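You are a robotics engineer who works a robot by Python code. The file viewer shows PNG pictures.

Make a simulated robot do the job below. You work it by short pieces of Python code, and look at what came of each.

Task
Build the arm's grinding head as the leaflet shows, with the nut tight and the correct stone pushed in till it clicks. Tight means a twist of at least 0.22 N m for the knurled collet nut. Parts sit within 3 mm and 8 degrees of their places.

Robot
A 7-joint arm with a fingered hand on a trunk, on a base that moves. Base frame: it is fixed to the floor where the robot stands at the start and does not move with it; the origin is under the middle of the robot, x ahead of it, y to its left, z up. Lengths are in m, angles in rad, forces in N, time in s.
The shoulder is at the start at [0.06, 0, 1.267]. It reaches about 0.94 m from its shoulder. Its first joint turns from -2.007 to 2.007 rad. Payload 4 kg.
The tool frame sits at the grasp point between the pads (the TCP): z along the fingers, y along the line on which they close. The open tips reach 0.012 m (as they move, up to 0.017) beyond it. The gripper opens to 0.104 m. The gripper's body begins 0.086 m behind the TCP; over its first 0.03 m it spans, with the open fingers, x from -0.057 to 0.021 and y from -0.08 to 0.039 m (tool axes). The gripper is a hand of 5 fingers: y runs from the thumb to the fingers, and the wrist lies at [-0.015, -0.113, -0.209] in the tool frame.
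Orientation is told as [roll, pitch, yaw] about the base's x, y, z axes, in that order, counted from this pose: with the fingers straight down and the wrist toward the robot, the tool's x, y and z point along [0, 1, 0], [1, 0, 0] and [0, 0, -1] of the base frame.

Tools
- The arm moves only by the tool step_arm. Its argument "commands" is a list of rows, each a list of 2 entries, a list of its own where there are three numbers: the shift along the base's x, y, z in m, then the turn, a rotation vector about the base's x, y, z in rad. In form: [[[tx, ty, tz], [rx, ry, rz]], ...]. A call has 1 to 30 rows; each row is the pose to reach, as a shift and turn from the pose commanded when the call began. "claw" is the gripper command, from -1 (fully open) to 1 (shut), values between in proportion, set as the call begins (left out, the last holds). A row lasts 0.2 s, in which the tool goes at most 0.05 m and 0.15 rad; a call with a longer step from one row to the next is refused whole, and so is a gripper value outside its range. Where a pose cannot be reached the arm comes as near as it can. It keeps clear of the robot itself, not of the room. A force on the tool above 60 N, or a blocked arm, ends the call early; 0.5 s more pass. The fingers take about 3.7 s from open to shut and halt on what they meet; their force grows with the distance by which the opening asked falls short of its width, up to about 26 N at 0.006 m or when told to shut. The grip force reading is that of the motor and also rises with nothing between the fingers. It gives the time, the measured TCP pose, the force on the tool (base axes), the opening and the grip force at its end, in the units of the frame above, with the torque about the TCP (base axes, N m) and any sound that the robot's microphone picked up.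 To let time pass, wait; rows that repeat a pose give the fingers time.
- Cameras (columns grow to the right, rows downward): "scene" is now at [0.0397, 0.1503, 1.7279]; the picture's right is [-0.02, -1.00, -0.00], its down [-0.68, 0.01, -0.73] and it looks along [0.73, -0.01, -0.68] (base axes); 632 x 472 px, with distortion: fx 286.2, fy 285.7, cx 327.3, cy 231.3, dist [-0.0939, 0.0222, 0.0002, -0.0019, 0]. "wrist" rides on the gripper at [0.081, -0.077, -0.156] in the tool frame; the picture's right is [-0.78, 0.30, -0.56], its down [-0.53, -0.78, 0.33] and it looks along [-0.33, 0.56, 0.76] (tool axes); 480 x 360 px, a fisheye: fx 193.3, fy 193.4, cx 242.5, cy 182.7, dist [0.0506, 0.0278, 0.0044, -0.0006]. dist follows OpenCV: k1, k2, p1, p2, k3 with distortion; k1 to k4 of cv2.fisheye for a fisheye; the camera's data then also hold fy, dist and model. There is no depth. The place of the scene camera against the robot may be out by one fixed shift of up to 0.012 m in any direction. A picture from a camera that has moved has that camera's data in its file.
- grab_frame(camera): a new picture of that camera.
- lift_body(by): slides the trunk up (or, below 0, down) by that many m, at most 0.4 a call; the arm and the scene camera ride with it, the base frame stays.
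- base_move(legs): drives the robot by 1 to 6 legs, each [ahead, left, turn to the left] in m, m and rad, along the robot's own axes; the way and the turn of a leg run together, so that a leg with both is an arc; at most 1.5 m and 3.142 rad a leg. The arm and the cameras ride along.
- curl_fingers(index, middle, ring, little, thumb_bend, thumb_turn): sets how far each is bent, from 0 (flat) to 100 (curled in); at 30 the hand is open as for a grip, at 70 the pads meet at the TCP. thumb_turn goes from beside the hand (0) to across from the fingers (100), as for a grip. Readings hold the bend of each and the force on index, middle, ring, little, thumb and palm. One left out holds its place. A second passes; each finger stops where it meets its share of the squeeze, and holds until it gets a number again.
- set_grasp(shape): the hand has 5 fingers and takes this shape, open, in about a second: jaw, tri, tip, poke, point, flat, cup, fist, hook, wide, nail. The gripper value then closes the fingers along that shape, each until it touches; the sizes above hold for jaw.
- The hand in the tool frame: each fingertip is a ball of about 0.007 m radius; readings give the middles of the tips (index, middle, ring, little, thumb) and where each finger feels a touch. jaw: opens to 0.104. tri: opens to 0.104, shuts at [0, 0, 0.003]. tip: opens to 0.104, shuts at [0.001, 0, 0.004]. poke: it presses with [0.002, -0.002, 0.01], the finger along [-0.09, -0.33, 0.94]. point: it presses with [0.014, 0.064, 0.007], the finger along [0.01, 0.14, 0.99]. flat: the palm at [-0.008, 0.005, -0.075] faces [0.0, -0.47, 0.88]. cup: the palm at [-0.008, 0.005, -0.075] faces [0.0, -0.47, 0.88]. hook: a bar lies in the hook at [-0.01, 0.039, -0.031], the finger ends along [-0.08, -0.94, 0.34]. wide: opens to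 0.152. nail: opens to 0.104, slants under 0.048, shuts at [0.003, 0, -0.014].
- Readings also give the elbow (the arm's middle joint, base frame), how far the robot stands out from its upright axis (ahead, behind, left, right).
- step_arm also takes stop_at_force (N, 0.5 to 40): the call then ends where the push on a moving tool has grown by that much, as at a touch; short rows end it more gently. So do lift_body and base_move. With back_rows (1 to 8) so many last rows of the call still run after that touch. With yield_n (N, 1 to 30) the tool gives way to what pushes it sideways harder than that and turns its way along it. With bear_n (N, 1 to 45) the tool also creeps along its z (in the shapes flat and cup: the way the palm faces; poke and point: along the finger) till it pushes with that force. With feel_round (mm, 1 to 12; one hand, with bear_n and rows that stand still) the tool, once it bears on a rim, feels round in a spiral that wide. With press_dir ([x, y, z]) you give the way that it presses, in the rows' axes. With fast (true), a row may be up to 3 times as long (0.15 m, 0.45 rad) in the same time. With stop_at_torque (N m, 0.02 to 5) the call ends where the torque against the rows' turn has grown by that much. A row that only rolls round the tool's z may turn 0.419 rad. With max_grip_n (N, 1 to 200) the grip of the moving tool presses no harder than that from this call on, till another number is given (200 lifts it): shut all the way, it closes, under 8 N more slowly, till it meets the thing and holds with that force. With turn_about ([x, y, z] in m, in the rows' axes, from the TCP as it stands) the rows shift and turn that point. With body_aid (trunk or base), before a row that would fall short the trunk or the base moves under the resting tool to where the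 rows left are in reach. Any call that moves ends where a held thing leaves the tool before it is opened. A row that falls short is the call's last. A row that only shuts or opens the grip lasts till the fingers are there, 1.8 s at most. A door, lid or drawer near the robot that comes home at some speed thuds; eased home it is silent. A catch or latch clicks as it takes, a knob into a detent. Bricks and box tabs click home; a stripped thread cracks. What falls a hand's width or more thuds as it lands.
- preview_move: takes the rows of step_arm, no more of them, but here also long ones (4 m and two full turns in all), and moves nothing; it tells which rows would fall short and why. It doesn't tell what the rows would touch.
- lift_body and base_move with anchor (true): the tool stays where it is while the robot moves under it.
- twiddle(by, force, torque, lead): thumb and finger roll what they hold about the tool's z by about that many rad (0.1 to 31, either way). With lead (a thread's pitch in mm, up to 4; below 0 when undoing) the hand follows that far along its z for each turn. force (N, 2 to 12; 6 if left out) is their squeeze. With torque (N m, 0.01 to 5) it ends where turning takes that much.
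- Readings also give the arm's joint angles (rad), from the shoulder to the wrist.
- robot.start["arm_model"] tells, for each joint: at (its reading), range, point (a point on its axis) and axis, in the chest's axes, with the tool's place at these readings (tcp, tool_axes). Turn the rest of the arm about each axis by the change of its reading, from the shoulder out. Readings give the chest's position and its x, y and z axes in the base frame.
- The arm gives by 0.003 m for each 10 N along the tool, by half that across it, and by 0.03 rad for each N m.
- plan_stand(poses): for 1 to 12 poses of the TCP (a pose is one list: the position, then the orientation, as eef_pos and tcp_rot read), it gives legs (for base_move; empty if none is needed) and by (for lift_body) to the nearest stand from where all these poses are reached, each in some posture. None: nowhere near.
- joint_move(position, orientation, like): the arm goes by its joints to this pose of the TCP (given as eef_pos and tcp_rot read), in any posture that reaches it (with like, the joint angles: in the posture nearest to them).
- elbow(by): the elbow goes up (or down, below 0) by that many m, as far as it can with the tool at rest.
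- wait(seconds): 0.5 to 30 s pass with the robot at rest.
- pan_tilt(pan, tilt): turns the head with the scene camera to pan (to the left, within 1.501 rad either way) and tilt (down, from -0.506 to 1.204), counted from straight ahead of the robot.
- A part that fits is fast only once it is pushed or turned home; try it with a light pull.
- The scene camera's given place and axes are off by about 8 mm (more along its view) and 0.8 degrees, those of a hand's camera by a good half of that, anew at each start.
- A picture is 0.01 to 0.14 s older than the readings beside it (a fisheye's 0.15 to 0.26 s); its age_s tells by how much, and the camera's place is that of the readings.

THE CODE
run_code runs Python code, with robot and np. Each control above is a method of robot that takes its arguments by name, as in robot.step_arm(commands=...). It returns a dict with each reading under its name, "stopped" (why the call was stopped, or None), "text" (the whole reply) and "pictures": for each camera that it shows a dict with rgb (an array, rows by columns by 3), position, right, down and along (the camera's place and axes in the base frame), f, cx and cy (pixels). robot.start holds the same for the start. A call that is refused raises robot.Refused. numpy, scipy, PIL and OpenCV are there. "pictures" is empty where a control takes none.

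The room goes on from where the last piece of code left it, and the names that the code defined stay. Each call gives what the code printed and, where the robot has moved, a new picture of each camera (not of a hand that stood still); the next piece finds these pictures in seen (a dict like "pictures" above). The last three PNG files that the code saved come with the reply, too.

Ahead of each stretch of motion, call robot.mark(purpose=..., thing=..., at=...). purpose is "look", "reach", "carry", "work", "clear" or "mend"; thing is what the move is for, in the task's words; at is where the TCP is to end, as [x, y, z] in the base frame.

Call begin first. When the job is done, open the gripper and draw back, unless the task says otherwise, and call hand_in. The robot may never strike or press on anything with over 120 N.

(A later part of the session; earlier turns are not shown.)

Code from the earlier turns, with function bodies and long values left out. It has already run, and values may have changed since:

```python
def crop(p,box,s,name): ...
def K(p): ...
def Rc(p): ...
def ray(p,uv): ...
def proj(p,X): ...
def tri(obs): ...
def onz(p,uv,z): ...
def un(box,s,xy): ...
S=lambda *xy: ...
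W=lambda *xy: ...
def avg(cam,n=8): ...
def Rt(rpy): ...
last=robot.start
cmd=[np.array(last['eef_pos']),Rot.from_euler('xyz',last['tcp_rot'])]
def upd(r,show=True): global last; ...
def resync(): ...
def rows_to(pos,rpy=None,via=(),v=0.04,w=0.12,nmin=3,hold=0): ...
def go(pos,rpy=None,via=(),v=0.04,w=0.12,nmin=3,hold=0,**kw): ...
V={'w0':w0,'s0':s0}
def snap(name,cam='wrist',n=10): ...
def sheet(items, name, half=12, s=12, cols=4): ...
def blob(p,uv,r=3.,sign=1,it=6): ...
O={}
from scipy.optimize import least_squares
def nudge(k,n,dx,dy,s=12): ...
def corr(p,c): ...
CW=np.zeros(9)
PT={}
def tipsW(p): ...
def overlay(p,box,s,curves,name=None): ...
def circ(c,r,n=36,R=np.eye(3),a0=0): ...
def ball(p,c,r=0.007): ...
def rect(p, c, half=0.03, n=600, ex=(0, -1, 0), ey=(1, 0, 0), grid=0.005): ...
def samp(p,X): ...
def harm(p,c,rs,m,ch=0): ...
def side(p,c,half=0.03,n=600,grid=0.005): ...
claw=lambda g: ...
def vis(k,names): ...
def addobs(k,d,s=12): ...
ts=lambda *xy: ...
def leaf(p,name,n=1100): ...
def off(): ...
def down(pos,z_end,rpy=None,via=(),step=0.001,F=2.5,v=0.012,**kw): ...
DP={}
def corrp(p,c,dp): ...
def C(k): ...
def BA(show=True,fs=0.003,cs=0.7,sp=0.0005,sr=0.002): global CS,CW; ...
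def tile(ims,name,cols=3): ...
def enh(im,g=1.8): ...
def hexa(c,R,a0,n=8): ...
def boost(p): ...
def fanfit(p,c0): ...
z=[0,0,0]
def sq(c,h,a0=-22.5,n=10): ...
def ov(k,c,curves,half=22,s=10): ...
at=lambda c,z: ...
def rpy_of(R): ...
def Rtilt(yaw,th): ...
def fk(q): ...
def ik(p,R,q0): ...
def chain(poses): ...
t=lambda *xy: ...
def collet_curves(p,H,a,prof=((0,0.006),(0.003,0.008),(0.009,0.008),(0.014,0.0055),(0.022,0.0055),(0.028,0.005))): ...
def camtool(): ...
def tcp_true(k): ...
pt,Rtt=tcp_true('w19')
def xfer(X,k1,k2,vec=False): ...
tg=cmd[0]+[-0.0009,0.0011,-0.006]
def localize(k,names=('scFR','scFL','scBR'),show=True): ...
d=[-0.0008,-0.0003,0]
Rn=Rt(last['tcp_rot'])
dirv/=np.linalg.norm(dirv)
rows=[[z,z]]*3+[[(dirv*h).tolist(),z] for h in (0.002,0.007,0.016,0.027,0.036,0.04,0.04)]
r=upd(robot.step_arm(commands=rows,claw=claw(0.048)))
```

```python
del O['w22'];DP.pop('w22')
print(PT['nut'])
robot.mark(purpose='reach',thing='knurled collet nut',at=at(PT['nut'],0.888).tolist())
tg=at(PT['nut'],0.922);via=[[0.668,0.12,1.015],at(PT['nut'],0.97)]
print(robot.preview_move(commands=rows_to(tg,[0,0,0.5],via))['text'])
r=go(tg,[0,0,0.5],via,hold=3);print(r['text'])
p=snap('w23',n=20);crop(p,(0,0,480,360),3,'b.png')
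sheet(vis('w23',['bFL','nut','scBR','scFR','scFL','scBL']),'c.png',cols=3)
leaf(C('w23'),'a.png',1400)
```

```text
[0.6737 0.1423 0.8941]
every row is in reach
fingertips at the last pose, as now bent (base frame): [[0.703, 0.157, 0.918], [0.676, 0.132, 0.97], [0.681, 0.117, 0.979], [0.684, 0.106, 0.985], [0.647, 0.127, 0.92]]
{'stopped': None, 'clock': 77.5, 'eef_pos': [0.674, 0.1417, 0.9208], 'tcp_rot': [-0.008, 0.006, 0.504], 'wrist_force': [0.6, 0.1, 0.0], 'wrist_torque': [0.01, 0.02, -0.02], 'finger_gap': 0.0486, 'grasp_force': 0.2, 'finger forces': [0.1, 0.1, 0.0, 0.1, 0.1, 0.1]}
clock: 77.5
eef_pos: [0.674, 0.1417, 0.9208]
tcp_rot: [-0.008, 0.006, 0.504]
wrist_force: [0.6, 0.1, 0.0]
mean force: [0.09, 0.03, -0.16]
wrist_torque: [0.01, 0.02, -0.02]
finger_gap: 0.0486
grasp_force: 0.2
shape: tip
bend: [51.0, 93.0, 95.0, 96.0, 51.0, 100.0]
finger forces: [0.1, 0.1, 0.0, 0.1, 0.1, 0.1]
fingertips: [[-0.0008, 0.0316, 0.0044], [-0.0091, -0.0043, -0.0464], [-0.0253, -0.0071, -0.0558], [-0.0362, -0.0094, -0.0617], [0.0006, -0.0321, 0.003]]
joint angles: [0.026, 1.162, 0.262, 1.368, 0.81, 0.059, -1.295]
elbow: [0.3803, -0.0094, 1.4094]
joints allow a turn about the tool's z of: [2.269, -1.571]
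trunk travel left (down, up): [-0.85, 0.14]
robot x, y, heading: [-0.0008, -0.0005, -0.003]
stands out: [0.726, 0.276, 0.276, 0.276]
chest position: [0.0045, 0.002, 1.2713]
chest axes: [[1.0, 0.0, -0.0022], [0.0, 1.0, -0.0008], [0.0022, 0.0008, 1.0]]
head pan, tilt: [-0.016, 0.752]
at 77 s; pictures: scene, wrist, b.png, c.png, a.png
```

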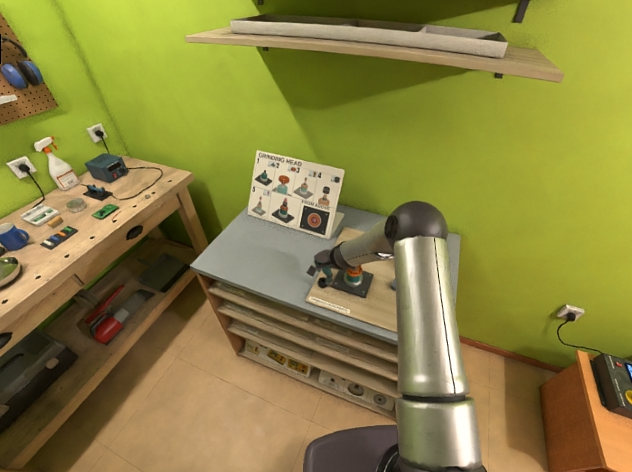

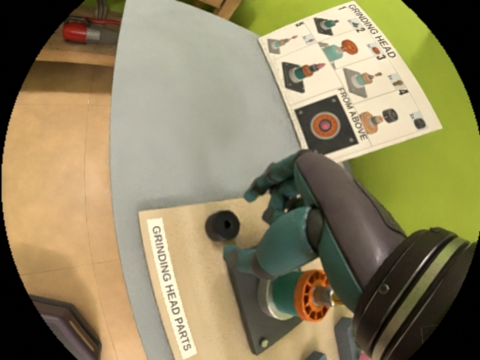

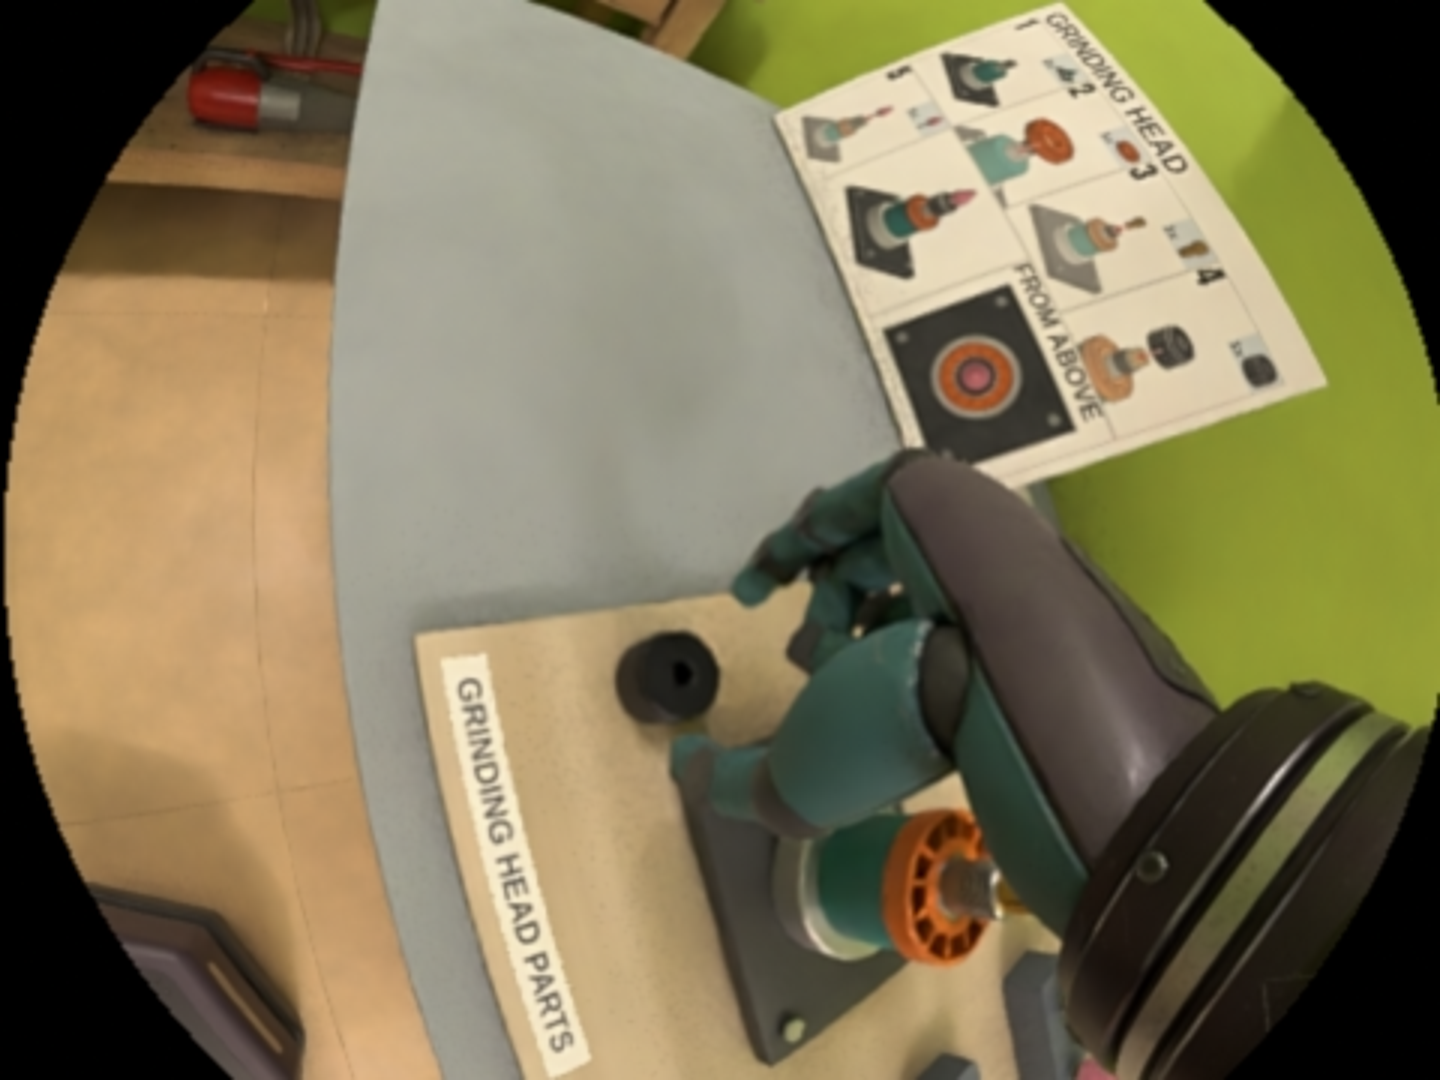

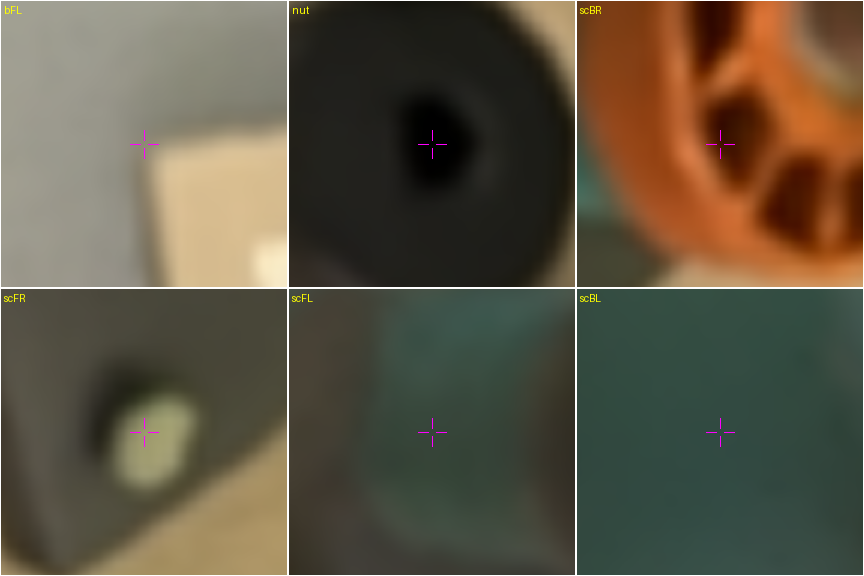

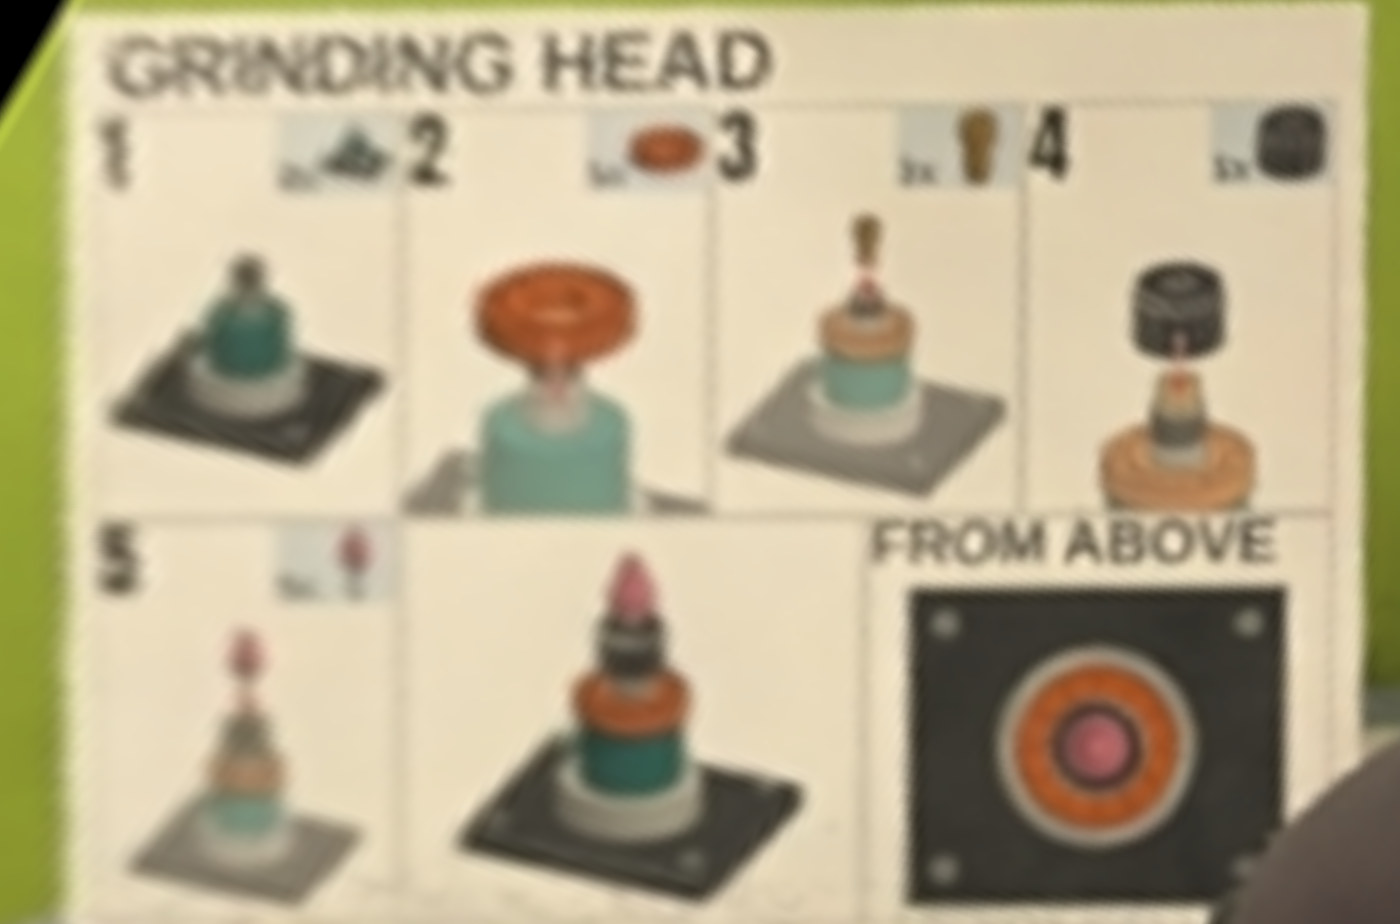

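```python
addobs('w23',{'bFL':(3,-1),'nut':(4,-1),'scFR':(10,10)})
BA(False,sp=0.0007);pt,Rtt=tcp_true('w23');print(PT['nut'],PT['sp'],pt,cmd[0],rpy_of(Rtt))
o=(pt*2+np.array(last['eef_pos']))/3-cmd[0]
tg=at(PT['nut'],0.8878)-o
r=go(tg,[0.005,-0.004,0.498],v=0.01,hold=2,stop_at_force=4)
p=snap('w24',n=15);localize('w24',('scFR','nut'));pt,Rtt=tcp_true('w24');nt=(PT['nut']-pt)@Rtt;print('nut top in tool',nt)
if not r['stopped'] and abs(nt[0])<0.0015:
    r=upd(robot.step_arm(commands=[[z,z]],claw=1,max_grip_n=12));print(r['text'])
    p=snap('w25',n=15)
    tile([enh(overlay(V[k],(200,185,280,265),8,[]),2) for k in ('w24','w25')],'a.png')
```

```text
[0.6738 0.1425 0.894 ] [0.6854 0.0315 0.9676] [0.6745 0.1419 0.9212] [0.6737 0.1423 0.922 ] [-0.0081  0.0039  0.5042]
{'stopped': None, 'clock': 79.5, 'eef_pos': [0.6748, 0.1423, 0.8882], 'tcp_rot': [0.0, 0.002, 0.504], 'wrist_force': [-0.3, -0.2, 0.6], 'wrist_torque': [-0.04, 0.0, 0.0], 'finger_gap': 0.0486, 'grasp_force': 0.0, 'finger forces': [0.0, 0.0, 0.2, 0.0, 0.0, 0.1]}
w24 ['scFR', 'nut'] dp [ 1.3 -1.2 -1.7  6.8 -2.  -4.5] res [-0.6  -0.13  0.55  0.11]
nut top in tool [ 0.002  -0.0021 -0.0084]
at 80 s; pictures: scene, wrist
```

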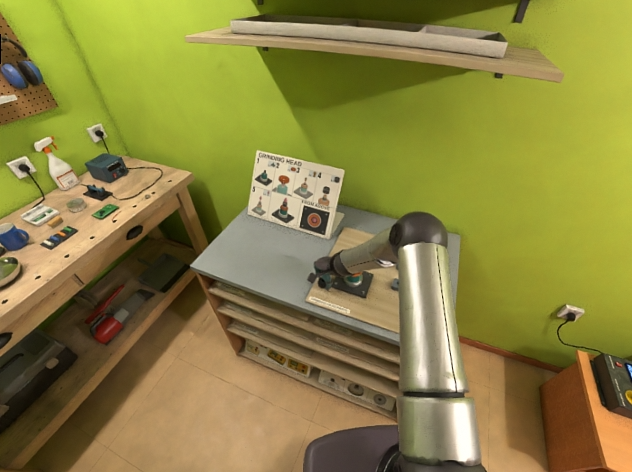

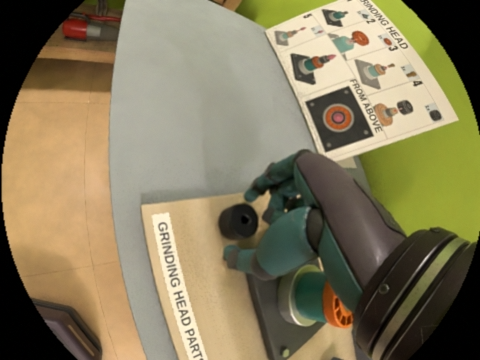

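```python
ob=dict(O['w24']);del O['w24'];DP.pop('w24')
pb=dict(V['w24']);pb['rgb']=np.clip(pb['rgb'].astype(float)*2.5,0,255).astype(np.uint8)
sheet([(V['w24'],proj(C('w24'),PT['bFL']),'bFL'),(pb,proj(C('w24'),PT['nut']),'nut'),(V['w24'],proj(C('w24'),PT['scFR']),'scFR'),(pb,ob['nut'],'nutblob'),(V['w24'],ob['scFR'],'scblob')],'c.png',cols=3)
pt,Rtt=tcp_true('w24');print(pt,(PT['nut']-pt)@Rtt)
enh(ov('w24',PT['nut'],[circ(PT['nut'],0.0155),circ(PT['nut'],0.0045,12),circ(at(PT['nut'],0.8702),0.0165)],40,10),1.5).save('a.png')
```

```text
[0.6753 0.143  0.8873] [ 0.0002 -0.0016 -0.0067]
at 80 s; pictures: c.png, a.png
```

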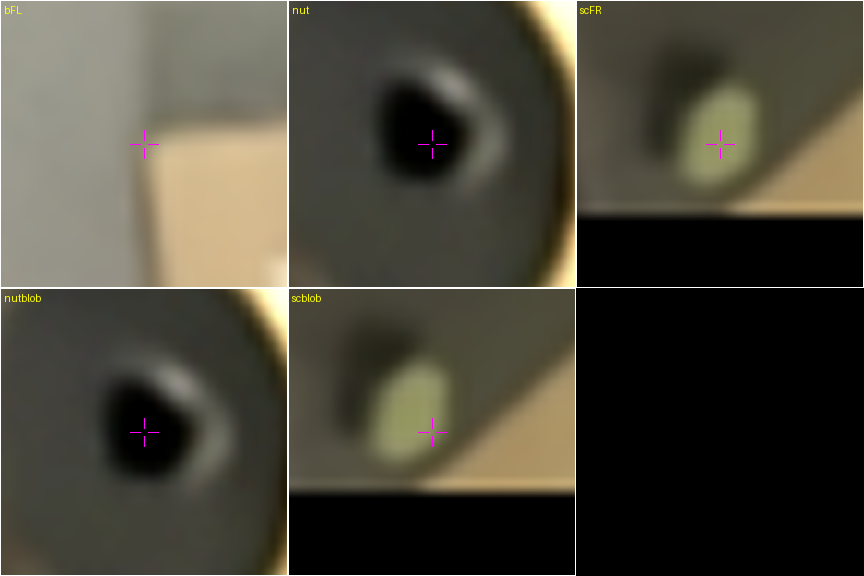

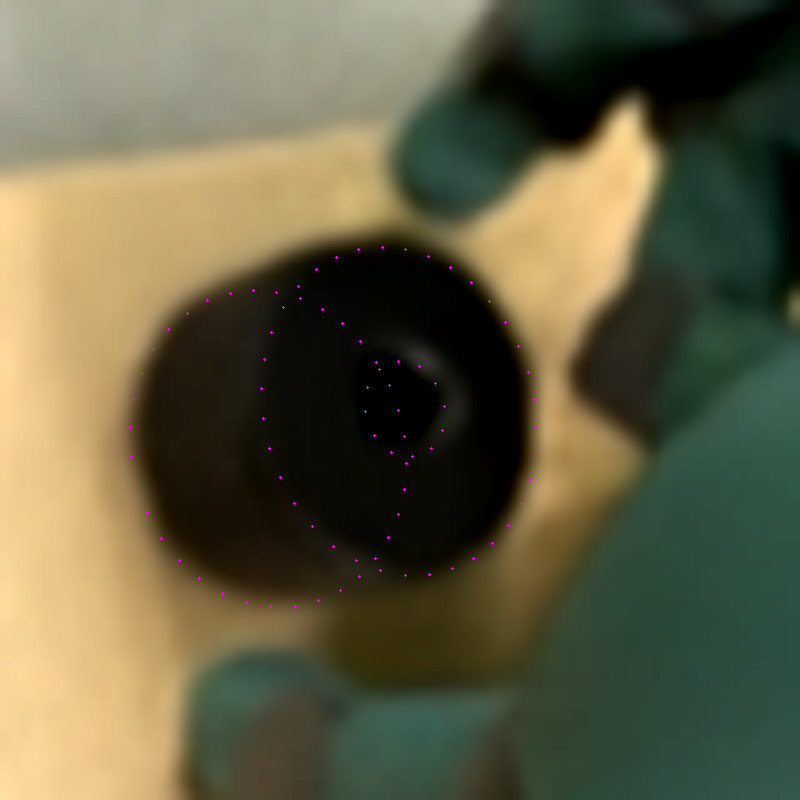

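```python
def fix(k,d,show=True):
    O.pop(k,None);DP.pop(k,None);addobs(k,d);names=list(O[k])
    f=lambda x:np.r_[((proj(corrp(V[k],CW,x),[PT[n] for n in names])-np.array([O[k][n] for n in names]))/0.25).ravel(),x/np.array([.0007]*3+[.002]*3)]
    s=least_squares(f,np.zeros(6),x_scale=1e-3);DP[k]=s.x
    if show: print(k,names,'dp',np.round(s.x*1000,1),'res',np.round(s.fun[:-6]*.25,2))
fix('w24',{'bFL':(3,-13),'nut':(-3,-11),'scFR':(-1,-9)})
pt,Rtt=tcp_true('w24');print(pt,(PT['nut']-pt)@Rtt,rpy_of(Rtt))
r=upd(robot.step_arm(commands=[[z,z]],claw=1,max_grip_n=12));print(r['text'])
p=snap('w25',n=15);DP['w25']=DP['w24']
tile([enh(overlay(V[k],(200,185,280,265),8,[]),2) for k in ('w24','w25')],'a.png')
```

```text
w24 ['bFL', 'nut', 'scFR'] dp [-0.6 -0.7  0.1  0.2 -0.   0.5] res [-0.1   0.08  0.14  0.01 -0.05 -0.01]
[0.6748 0.1423 0.8875] [ 0.0006 -0.0008 -0.0065] [-0.0032  0.0018  0.5043]
{'stopped': None, 'clock': 81.4, 'eef_pos': [0.6747, 0.1424, 0.8879], 'tcp_rot': [0.0, 0.002, 0.504], 'wrist_force': [-0.7, 0.3, -0.7], 'wrist_torque': [0.0, 0.0, -0.02], 'finger_gap': 0.0273, 'grasp_force': 12.3, 'finger forces': [11.3, 0.0, 0.0, 0.0, 11.3, 0.0]}
clock: 81.4
eef_pos: [0.6747, 0.1424, 0.8879]
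tcp_rot: [0.0, 0.002, 0.504]
wrist_force: [-0.7, 0.3, -0.7]
mean force: [0.12, 0.14, 0.19]
wrist_torque: [0.0, 0.0, -0.02]
finger_gap: 0.0273
grasp_force: 12.3
shape: tip
bend: [60.0, 97.0, 99.0, 100.0, 58.0, 100.0]
finger forces: [11.3, 0.0, 0.0, 0.0, 11.3, 0.0]
fingertips: [[0.0005, 0.0202, 0.0046], [-0.0099, -0.0041, -0.0539], [-0.0259, -0.0067, -0.061], [-0.0363, -0.008, -0.0669], [-0.0001, -0.0223, 0.0031]]
touch: [[0.0003, 0.0154, 0.0042], -, -, -, [0.0005, -0.0171, 0.0039]]
joint angles: [0.07, 1.26, 0.332, 1.319, 0.77, 0.012, -1.328]
elbow: [0.392, -0.023, 1.3773]
joints allow a turn about the tool's z of: [2.269, -1.396]
trunk travel left (down, up): [-0.85, 0.14]
robot x, y, heading: [-0.0008, -0.0005, -0.003]
stands out: [0.727, 0.276, 0.276, 0.276]
chest position: [0.0035, 0.0006, 1.2713]
chest axes: [[1.0, 0.0, -0.0023], [0.0, 1.0, -0.0008], [0.0023, 0.0008, 1.0]]
head pan, tilt: [-0.016, 0.752]
at 81 s; pictures: scene, wrist, a.png
```

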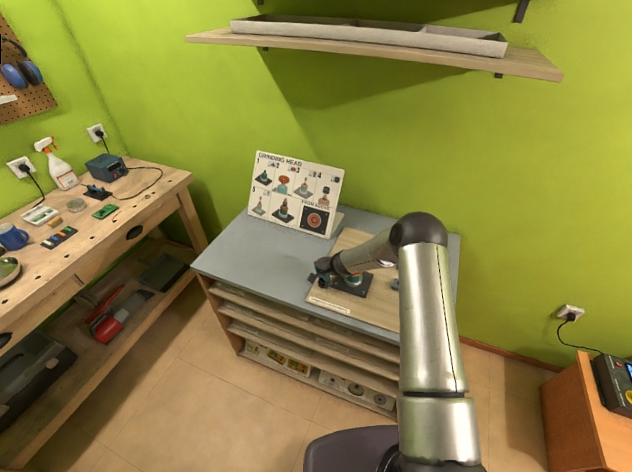

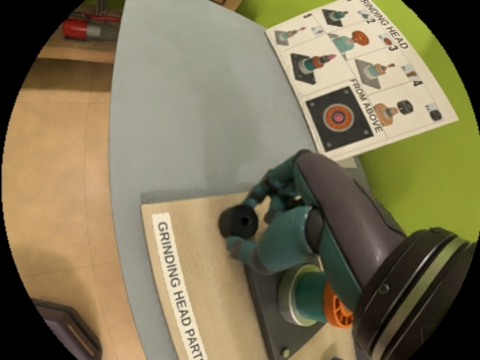

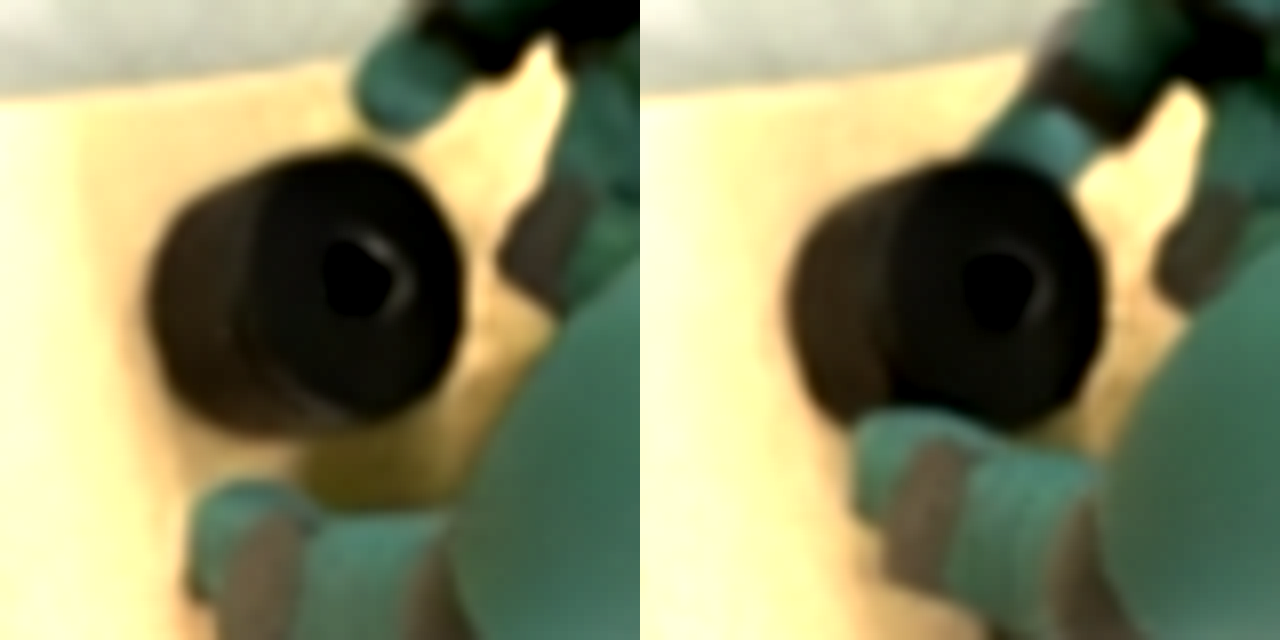

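```python
nutT=np.array([0.0005,-0.0012,0])
tg=at(PT['sp'],1.004)-Rt([0,0,1.0])@nutT
robot.mark(purpose='carry',thing='knurled collet nut',at=at(tg,0.983).tolist())
r=go(tg,[0.002,0,1.0],via=[at(cmd[0],1.0),[0.682,0.06,1.04]],v=0.028,hold=3);print(r['text'])
p=snap('w26',n=20)
tile([enh(overlay(V[k],(190,185,280,265),7,[]),2) for k in ('w25','w26')],'a.png')
sheet(vis('w26',['bFL','scBR','scFR','scFL']),'c.png',cols=4)
```

```text
{'stopped': None, 'clock': 84.7, 'eef_pos': [0.6883, 0.0313, 1.0052], 'tcp_rot': [-0.001, 0.005, 0.998], 'wrist_force': [1.0, 0.5, -2.6], 'wrist_torque': [0.01, 0.01, -0.01], 'finger_gap': 0.026, 'grasp_force': 11.5, 'finger forces': [11.1, 0.0, 0.0, 0.0, 11.0, 0.0]}
clock: 84.7
eef_pos: [0.6883, 0.0313, 1.0052]
tcp_rot: [-0.001, 0.005, 0.998]
wrist_force: [1.0, 0.5, -2.6]
mean force: [0.03, 0.04, -1.05]
wrist_torque: [0.01, 0.01, -0.01]
finger_gap: 0.026
grasp_force: 11.5
shape: tip
bend: [60.0, 100.0, 100.0, 100.0, 58.0, 100.0]
finger forces: [11.1, 0.0, 0.0, 0.0, 11.0, 0.0]
fingertips: [[0.0005, 0.0202, 0.0046], [-0.0093, -0.003, -0.0583], [-0.0256, -0.0036, -0.0655], [-0.0369, -0.0055, -0.0702], [-0.0003, -0.0232, 0.0025]]
touch: [[-0.0009, 0.015, 0.0043], -, -, -, [-0.0009, -0.0181, 0.003]]
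joint angles: [0.232, 1.089, 0.197, 1.169, 0.644, 0.719, -1.62]
elbow: [0.3608, -0.0685, 1.4304]
joints allow a turn about the tool's z of: [3.142, -1.047]
trunk travel left (down, up): [-0.85, 0.14]
robot x, y, heading: [-0.0008, -0.0005, -0.003]
stands out: [0.753, 0.276, 0.276, 0.276]
chest position: [0.0026, 0.0007, 1.2698]
chest axes: [[1.0, 0.0, -0.0023], [0.0, 1.0, -0.0003], [0.0023, 0.0003, 1.0]]
head pan, tilt: [-0.016, 0.752]
at 85 s; pictures: scene, wrist, a.png, c.png
```

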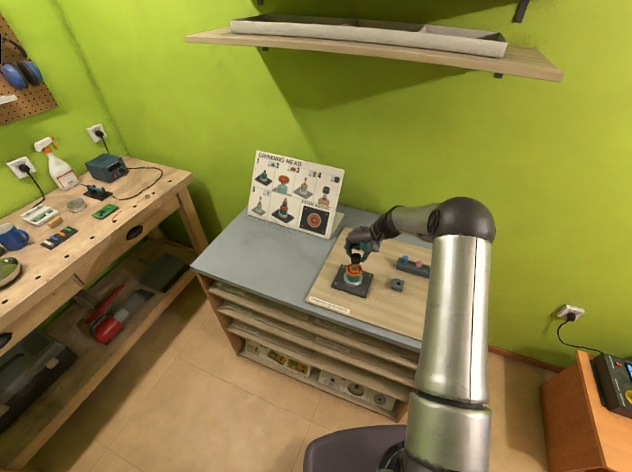

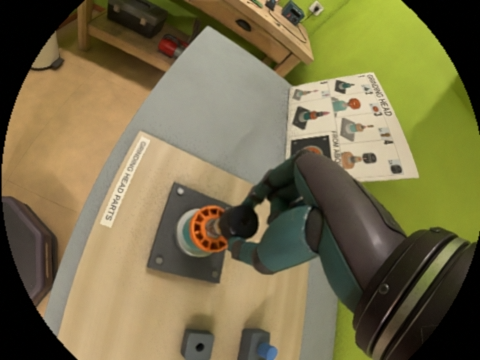

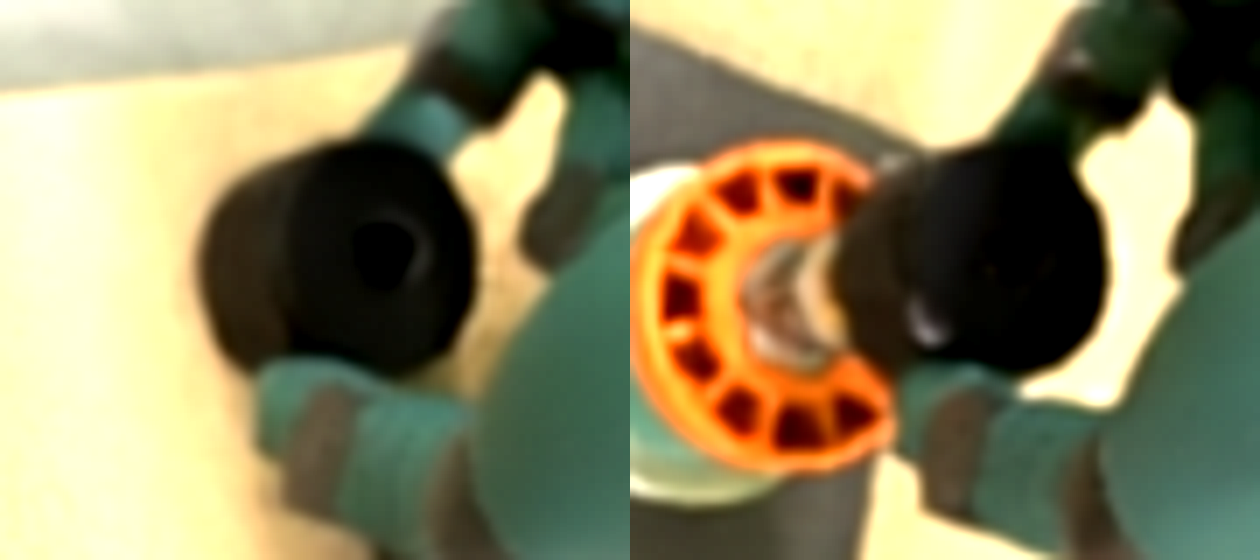

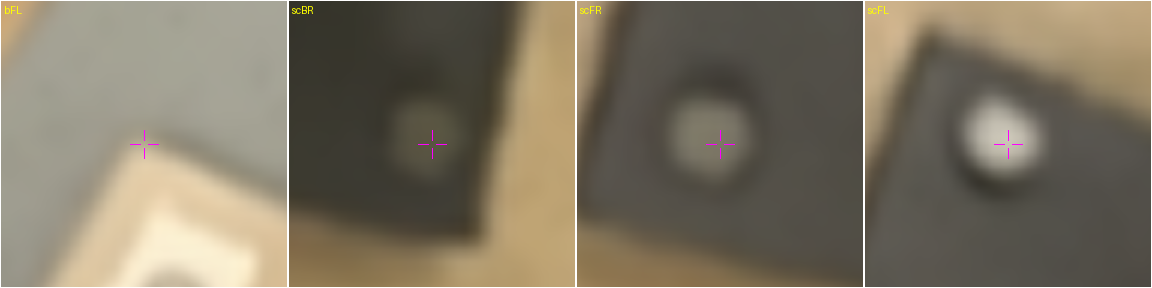

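```python
fix('w26',{'bFL':(-8,-16),'scBR':(-7,-8),'scFR':(-10,-7),'scFL':(-6,-8)})
pt,Rtt=tcp_true('w26');print(pt,rpy_of(Rtt),cmd[0])
N26=xfer(PT['nut'],'w24','w26')-0.0012*Rtt[:,1];ax=xfer(np.array([0,0,-1.]),'w24','w26',True)
print(N26,ax,N26+0.024*ax-PT['sp'],(N26-pt)@Rtt)
enh(ov('w26',N26-[0,0,0.03],[circ(N26,0.0155),circ(N26+0.0238*ax,0.016),circ(N26+0.005*ax,0.0163),circ(PT['sp'],0.0098),circ(PT['sp']-[0,0,0.022],0.0278,50)],40,11),1.5).save('a.png')
print(fanfit(C('w26'),PT['sp']-[0,0,0.022]),fanfit(C('w13'),PT['sp']-[0,0,0.022]),fanfit(C('w15'),PT['sp']-[0,0,0.022]))
```

```text
w26 ['bFL', 'scBR', 'scFR', 'scFL'] dp [ 0.8 -0.8 -0.6 -2.2 -1.5 -0.4] res [ 0.13  0.37  0.    0.13  0.08 -0.08 -0.07 -0.16]
[0.6881 0.0312 1.0035] [-0.0019  0.0056  0.9984] [0.6864 0.0322 1.004 ]
[0.6865 0.0299 1.0101] [-0.0031 -0.0025 -1.    ] [ 0.0011 -0.0016  0.0185] [ 0.0006 -0.002  -0.0065]
(array([0.6852, 0.0313, 0.9456]), np.float64(6.503529819106089)) (array([0.6856, 0.0315, 0.9456]), np.float64(6.234326673755777)) (array([0.6857, 0.0315, 0.9456]), np.float64(7.166043280883571))
at 85 s; pictures: a.png
```

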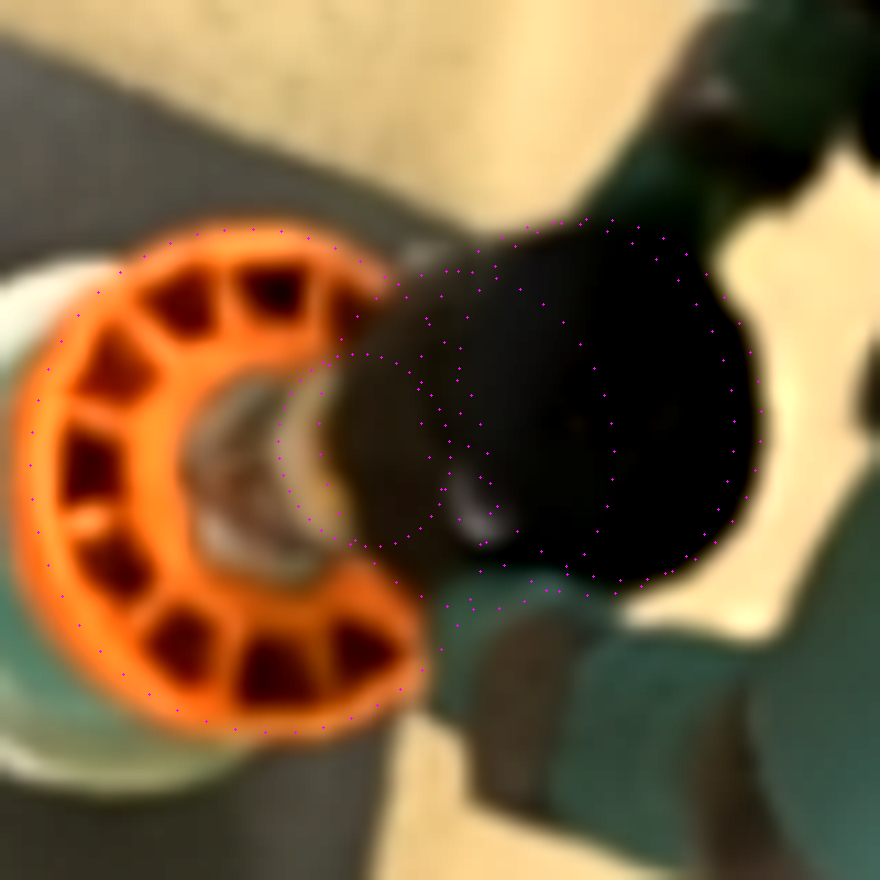

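```python
tg=cmd[0]+[-0.0011,0.0016,-0.004]
r=down(tg,tg[2]-0.025,rpy=[0.004,-0.005,1.0],step=0.001,F=3);print(r['text'])
p=snap('w27',n=20);localize('w27')
tile([enh(overlay(V[k],(190,185,280,265),7,[]),2) for k in ('w26','w27')],'a.png')
pt,Rtt=tcp_true('w27');N27=xfer(N26,'w26','w27');print(pt,rpy_of(Rtt),N27-PT['sp'])
```

```text
{'stopped': "stopped in row 24: the force on the tool changed by as much as was asked; the commanded pose now lies on the row's line, as far along as the tool got", 'clock': 90.0, 'eef_pos': [0.6879, 0.0325, 0.9819], 'tcp_rot': [-0.001, 0.004, 0.998], 'wrist_force': [0.6, -0.7, -1.0], 'wrist_torque': [0.01, -0.04, 0.03], 'finger_gap': 0.0266, 'grasp_force': 11.5, 'finger forces': [11.2, 0.0, 0.1, 0.1, 10.8, 0.0]}
clock: 90.0
eef_pos: [0.6879, 0.0325, 0.9819]
tcp_rot: [-0.001, 0.004, 0.998]
wrist_force: [0.6, -0.7, -1.0]
wrist_torque: [0.01, -0.04, 0.03]
finger_gap: 0.0266
grasp_force: 11.5
shape: tip
bend: [60.0, 100.0, 100.0, 100.0, 58.0, 100.0]
finger forces: [11.2, 0.0, 0.1, 0.1, 10.8, 0.0]
fingertips: [[0.0005, 0.0202, 0.0046], [-0.0093, -0.003, -0.0583], [-0.0256, -0.0036, -0.0655], [-0.0369, -0.0055, -0.0702], [0.001, -0.0233, 0.003]]
touch: [[0.0008, 0.0156, 0.0037], -, -, -, [0.0003, -0.0165, 0.0028]]
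joint angles: [0.239, 1.133, 0.213, 1.162, 0.648, 0.688, -1.646]
elbow: [0.3682, -0.0751, 1.4183]
joints allow a turn about the tool's z of: [3.142, -1.047]
trunk travel left (down, up): [-0.851, 0.139]
robot x, y, heading: [-0.0008, -0.0005, -0.003]
stands out: [0.752, 0.276, 0.276, 0.276]
chest position: [0.0028, 0.0007, 1.2698]
chest axes: [[1.0, -0.0001, -0.0024], [0.0001, 1.0, -0.0003], [0.0024, 0.0003, 1.0]]
head pan, tilt: [-0.016, 0.752]
stopped in row 24: the force on the tool changed by as much as was asked; the commanded pose now lies on the row's line, as far along as the tool got
w27 ['scFR', 'scFL', 'scBR'] dp [-1.5 -0.3  0.3  0.1  1.3 -0.1] res [ 0.08  0.11 -0.1  -0.27 -0.11  0.19]
[0.6862 0.0325 0.9818] [-0.      0.0036  0.9976] [-0.0007 -0.0003  0.0208]
at 90 s; pictures: scene, wrist, a.png
```

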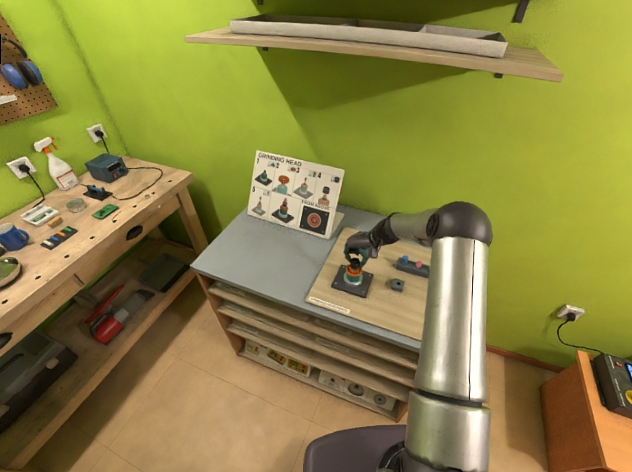

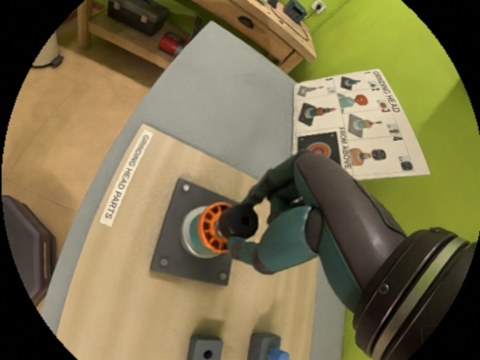

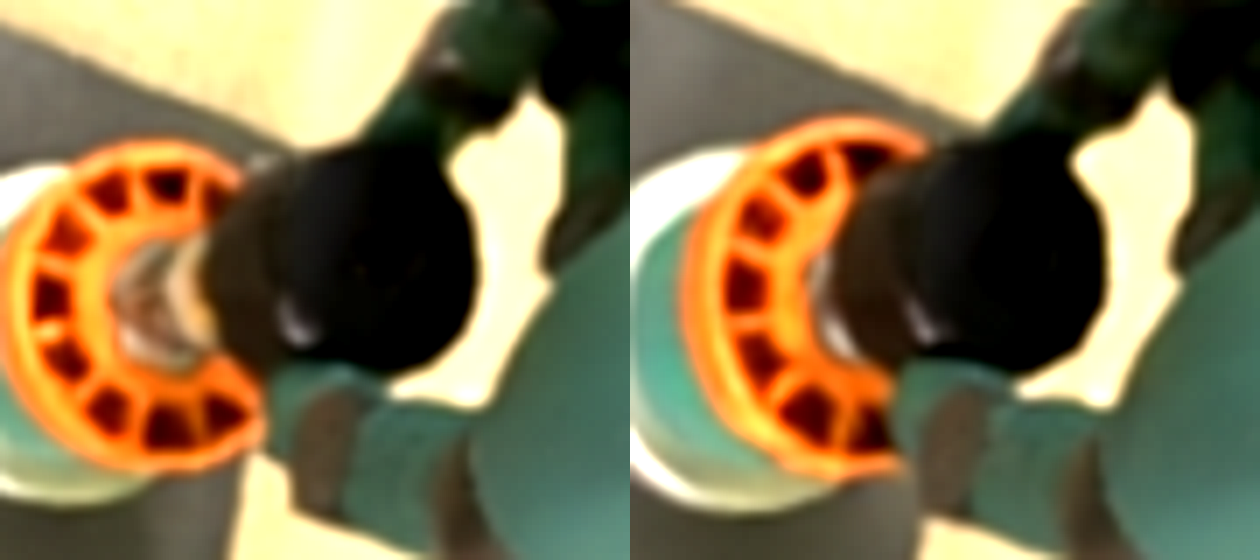

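```python
robot.mark(purpose='work',thing='knurled collet nut',at=[0.686,0.032,0.976])
r=upd(robot.step_arm(commands=[[z,z]]*3,bear_n=2));resync()
r=upd(robot.twiddle(by=6.3,force=7,torque=0.15,lead=2.0));resync();print(r['text'])
p=snap('w28',n=20);localize('w28')
tile([enh(overlay(V[k],(190,185,280,265),7,[]),2) for k in ('w27','w28')],'a.png')
pt,Rtt=tcp_true('w28');print(pt,rpy_of(Rtt))
def nutc(h): 
    N=PT['sp']+[0,0,h];return [circ(N,0.0155),circ(N-[0,0,0.0238],0.016),circ(N,0.0045,12),circ(PT['sp']-[0,0,0.022],0.0278,50)]
tile([enh(ov(k,PT['sp'],nutc(0.0208),38,9),1.7) for k in ('w27','w28')],'b.png')
```

```text
{'stopped': None, 'clock': 90.9, 'eef_pos': [0.6871, 0.0322, 0.9807], 'tcp_rot': [-0.003, 0.001, 0.999], 'wrist_force': [0.4, -0.3, 5.1], 'wrist_torque': [0.0, -0.02, 0.06], 'finger_gap': 0.0264, 'grasp_force': 11.6, 'finger forces': [12.4, 0.0, 0.0, 0.0, 11.6, 0.1]}
{'stopped': None, 'clock': 109.4, 'eef_pos': [0.6863, 0.0334, 0.9762], 'tcp_rot': [-0.001, 0.005, 0.998], 'wrist_force': [-0.3, 0.1, 0.9], 'wrist_torque': [0.0, 0.01, 0.01], 'finger_gap': 0.0329, 'grasp_force': 0.0, 'finger forces': [0.1, 0.1, 0.0, 0.1, 0.0, 0.1]}
clock: 109.4
eef_pos: [0.6863, 0.0334, 0.9762]
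tcp_rot: [-0.001, 0.005, 0.998]
wrist_force: [-0.3, 0.1, 0.9]
wrist_torque: [0.0, 0.01, 0.01]
finger_gap: 0.0329
grasp_force: 0.0
shape: tip
bend: [57.0, 95.0, 97.0, 99.0, 59.0, 100.0]
finger forces: [0.1, 0.1, 0.0, 0.1, 0.0, 0.1]
fingertips: [[0.0096, 0.0232, 0.0038], [-0.0089, -0.0034, -0.0511], [-0.0251, -0.0049, -0.0595], [-0.0359, -0.0058, -0.0656], [-0.0089, -0.0254, 0.0025]]
joint angles: [0.241, 1.143, 0.215, 1.161, 0.646, 0.682, -1.651]
elbow: [0.3682, -0.077, 1.4151]
trunk travel left (down, up): [-0.851, 0.139]
robot x, y, heading: [-0.0008, -0.0005, -0.003]
stands out: [0.751, 0.276, 0.276, 0.276]
chest position: [0.0025, 0.0007, 1.2698]
chest axes: [[1.0, -0.0001, -0.0022], [0.0001, 1.0, -0.0003], [0.0022, 0.0003, 1.0]]
head pan, tilt: [-0.016, 0.752]
fingers rolled: 6.248
strokes: 9
w28 ['scFR', 'scFL', 'scBR'] dp [ 0.4  0.1 -0.   0.7 -0.   0.4] res [ 0.04  0.21  0.11 -0.07 -0.13 -0.18]
[0.6863 0.0316 0.9763] [-0.0009  0.0054  0.9984]
at 109 s; pictures: scene, wrist, a.png, b.png
```

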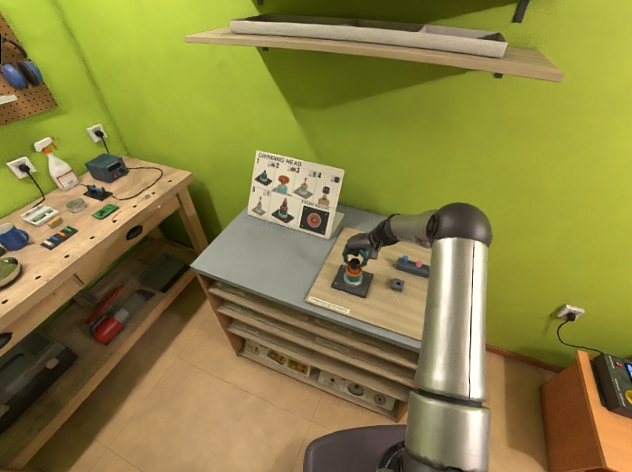

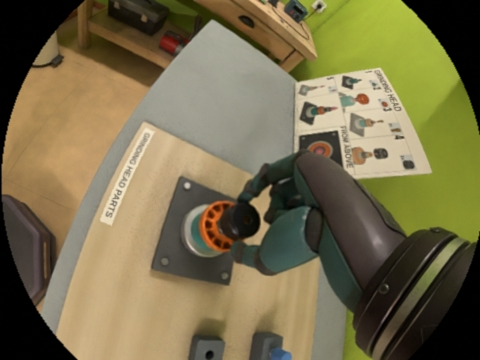

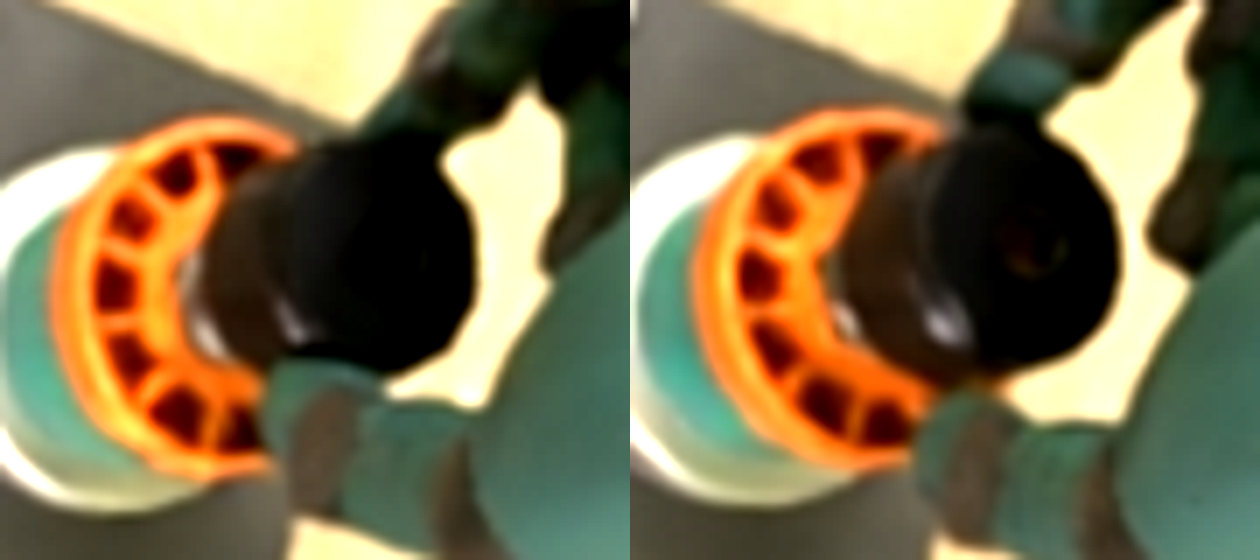

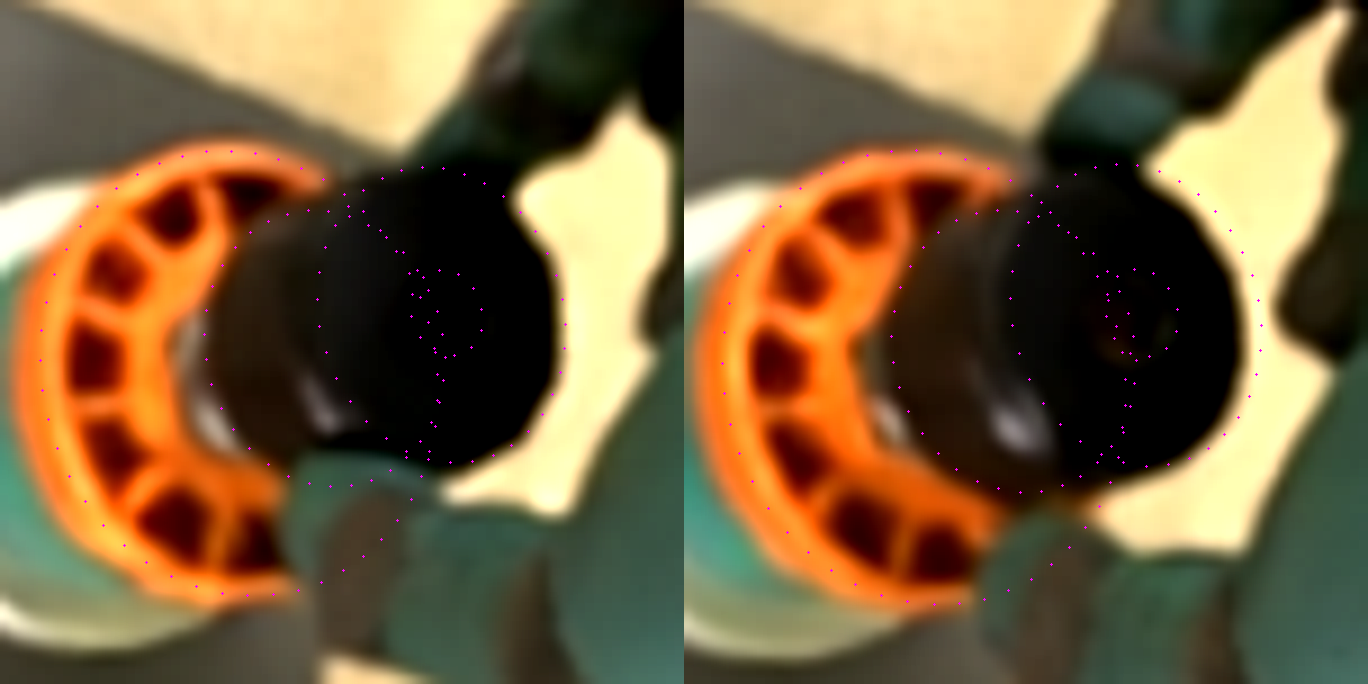

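```python
r=upd(robot.twiddle(by=19,force=8,torque=0.28,lead=1.5));resync();print(r['text'])
p=snap('w29',n=20);localize('w29')
pt,Rtt=tcp_true('w29');print(pt,rpy_of(Rtt))
tile([enh(ov(k,PT['sp'],nutc(h),38,9),1.7) for k,h in (('w28',0.0185),('w29',0.015))],'b.png')
```

```text
{'stopped': None, 'clock': 182.3, 'eef_pos': [0.679, 0.0391, 0.9744], 'tcp_rot': [0.001, 0.0, 0.101], 'wrist_force': [0.2, 0.2, 0.5], 'wrist_torque': [-0.01, 0.0, 0.0], 'finger_gap': 0.0566, 'grasp_force': 0.0, 'finger forces': [0.1, 0.0, 0.0, 0.0, 0.1, 0.1]}
clock: 182.3
eef_pos: [0.679, 0.0391, 0.9744]
tcp_rot: [0.001, 0.0, 0.101]
wrist_force: [0.2, 0.2, 0.5]
mean force: [0.05, 1.87, -0.36]
wrist_torque: [-0.01, 0.0, 0.0]
finger_gap: 0.0566
grasp_force: 0.0
shape: tip
bend: [48.0, 93.0, 96.0, 97.0, 49.0, 100.0]
finger forces: [0.1, 0.0, 0.0, 0.0, 0.1, 0.1]
fingertips: [[0.0, 0.0358, 0.0047], [-0.0094, -0.0034, -0.0487], [-0.0251, -0.0075, -0.0557], [-0.0371, -0.0097, -0.0628], [0.0003, -0.0371, 0.0021]]
joint angles: [0.026, 0.991, 0.072, 1.501, 0.805, 0.007, -0.909]
elbow: [0.3535, -0.0095, 1.4623]
trunk travel left (down, up): [-0.851, 0.139]
robot x, y, heading: [-0.0008, -0.0005, -0.003]
stands out: [0.733, 0.276, 0.276, 0.276]
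chest position: [0.0023, 0.0011, 1.2698]
chest axes: [[1.0, 0.0, -0.002], [-0.0001, 1.0, -0.0007], [0.002, 0.0007, 1.0]]
head pan, tilt: [-0.016, 0.752]
fingers rolled: 16.127
strokes: 23
w29 ['scFR', 'scFL', 'scBR'] dp [ 0.5  0.9  1.8 -3.2 -3.6  4.1] res [-0.9  -0.09 -0.29  0.65  1.4  -0.85]
[0.6793 0.0399 0.976 ] [-0.0031 -0.0033  0.1051]
at 182 s; pictures: scene, wrist, b.png
```

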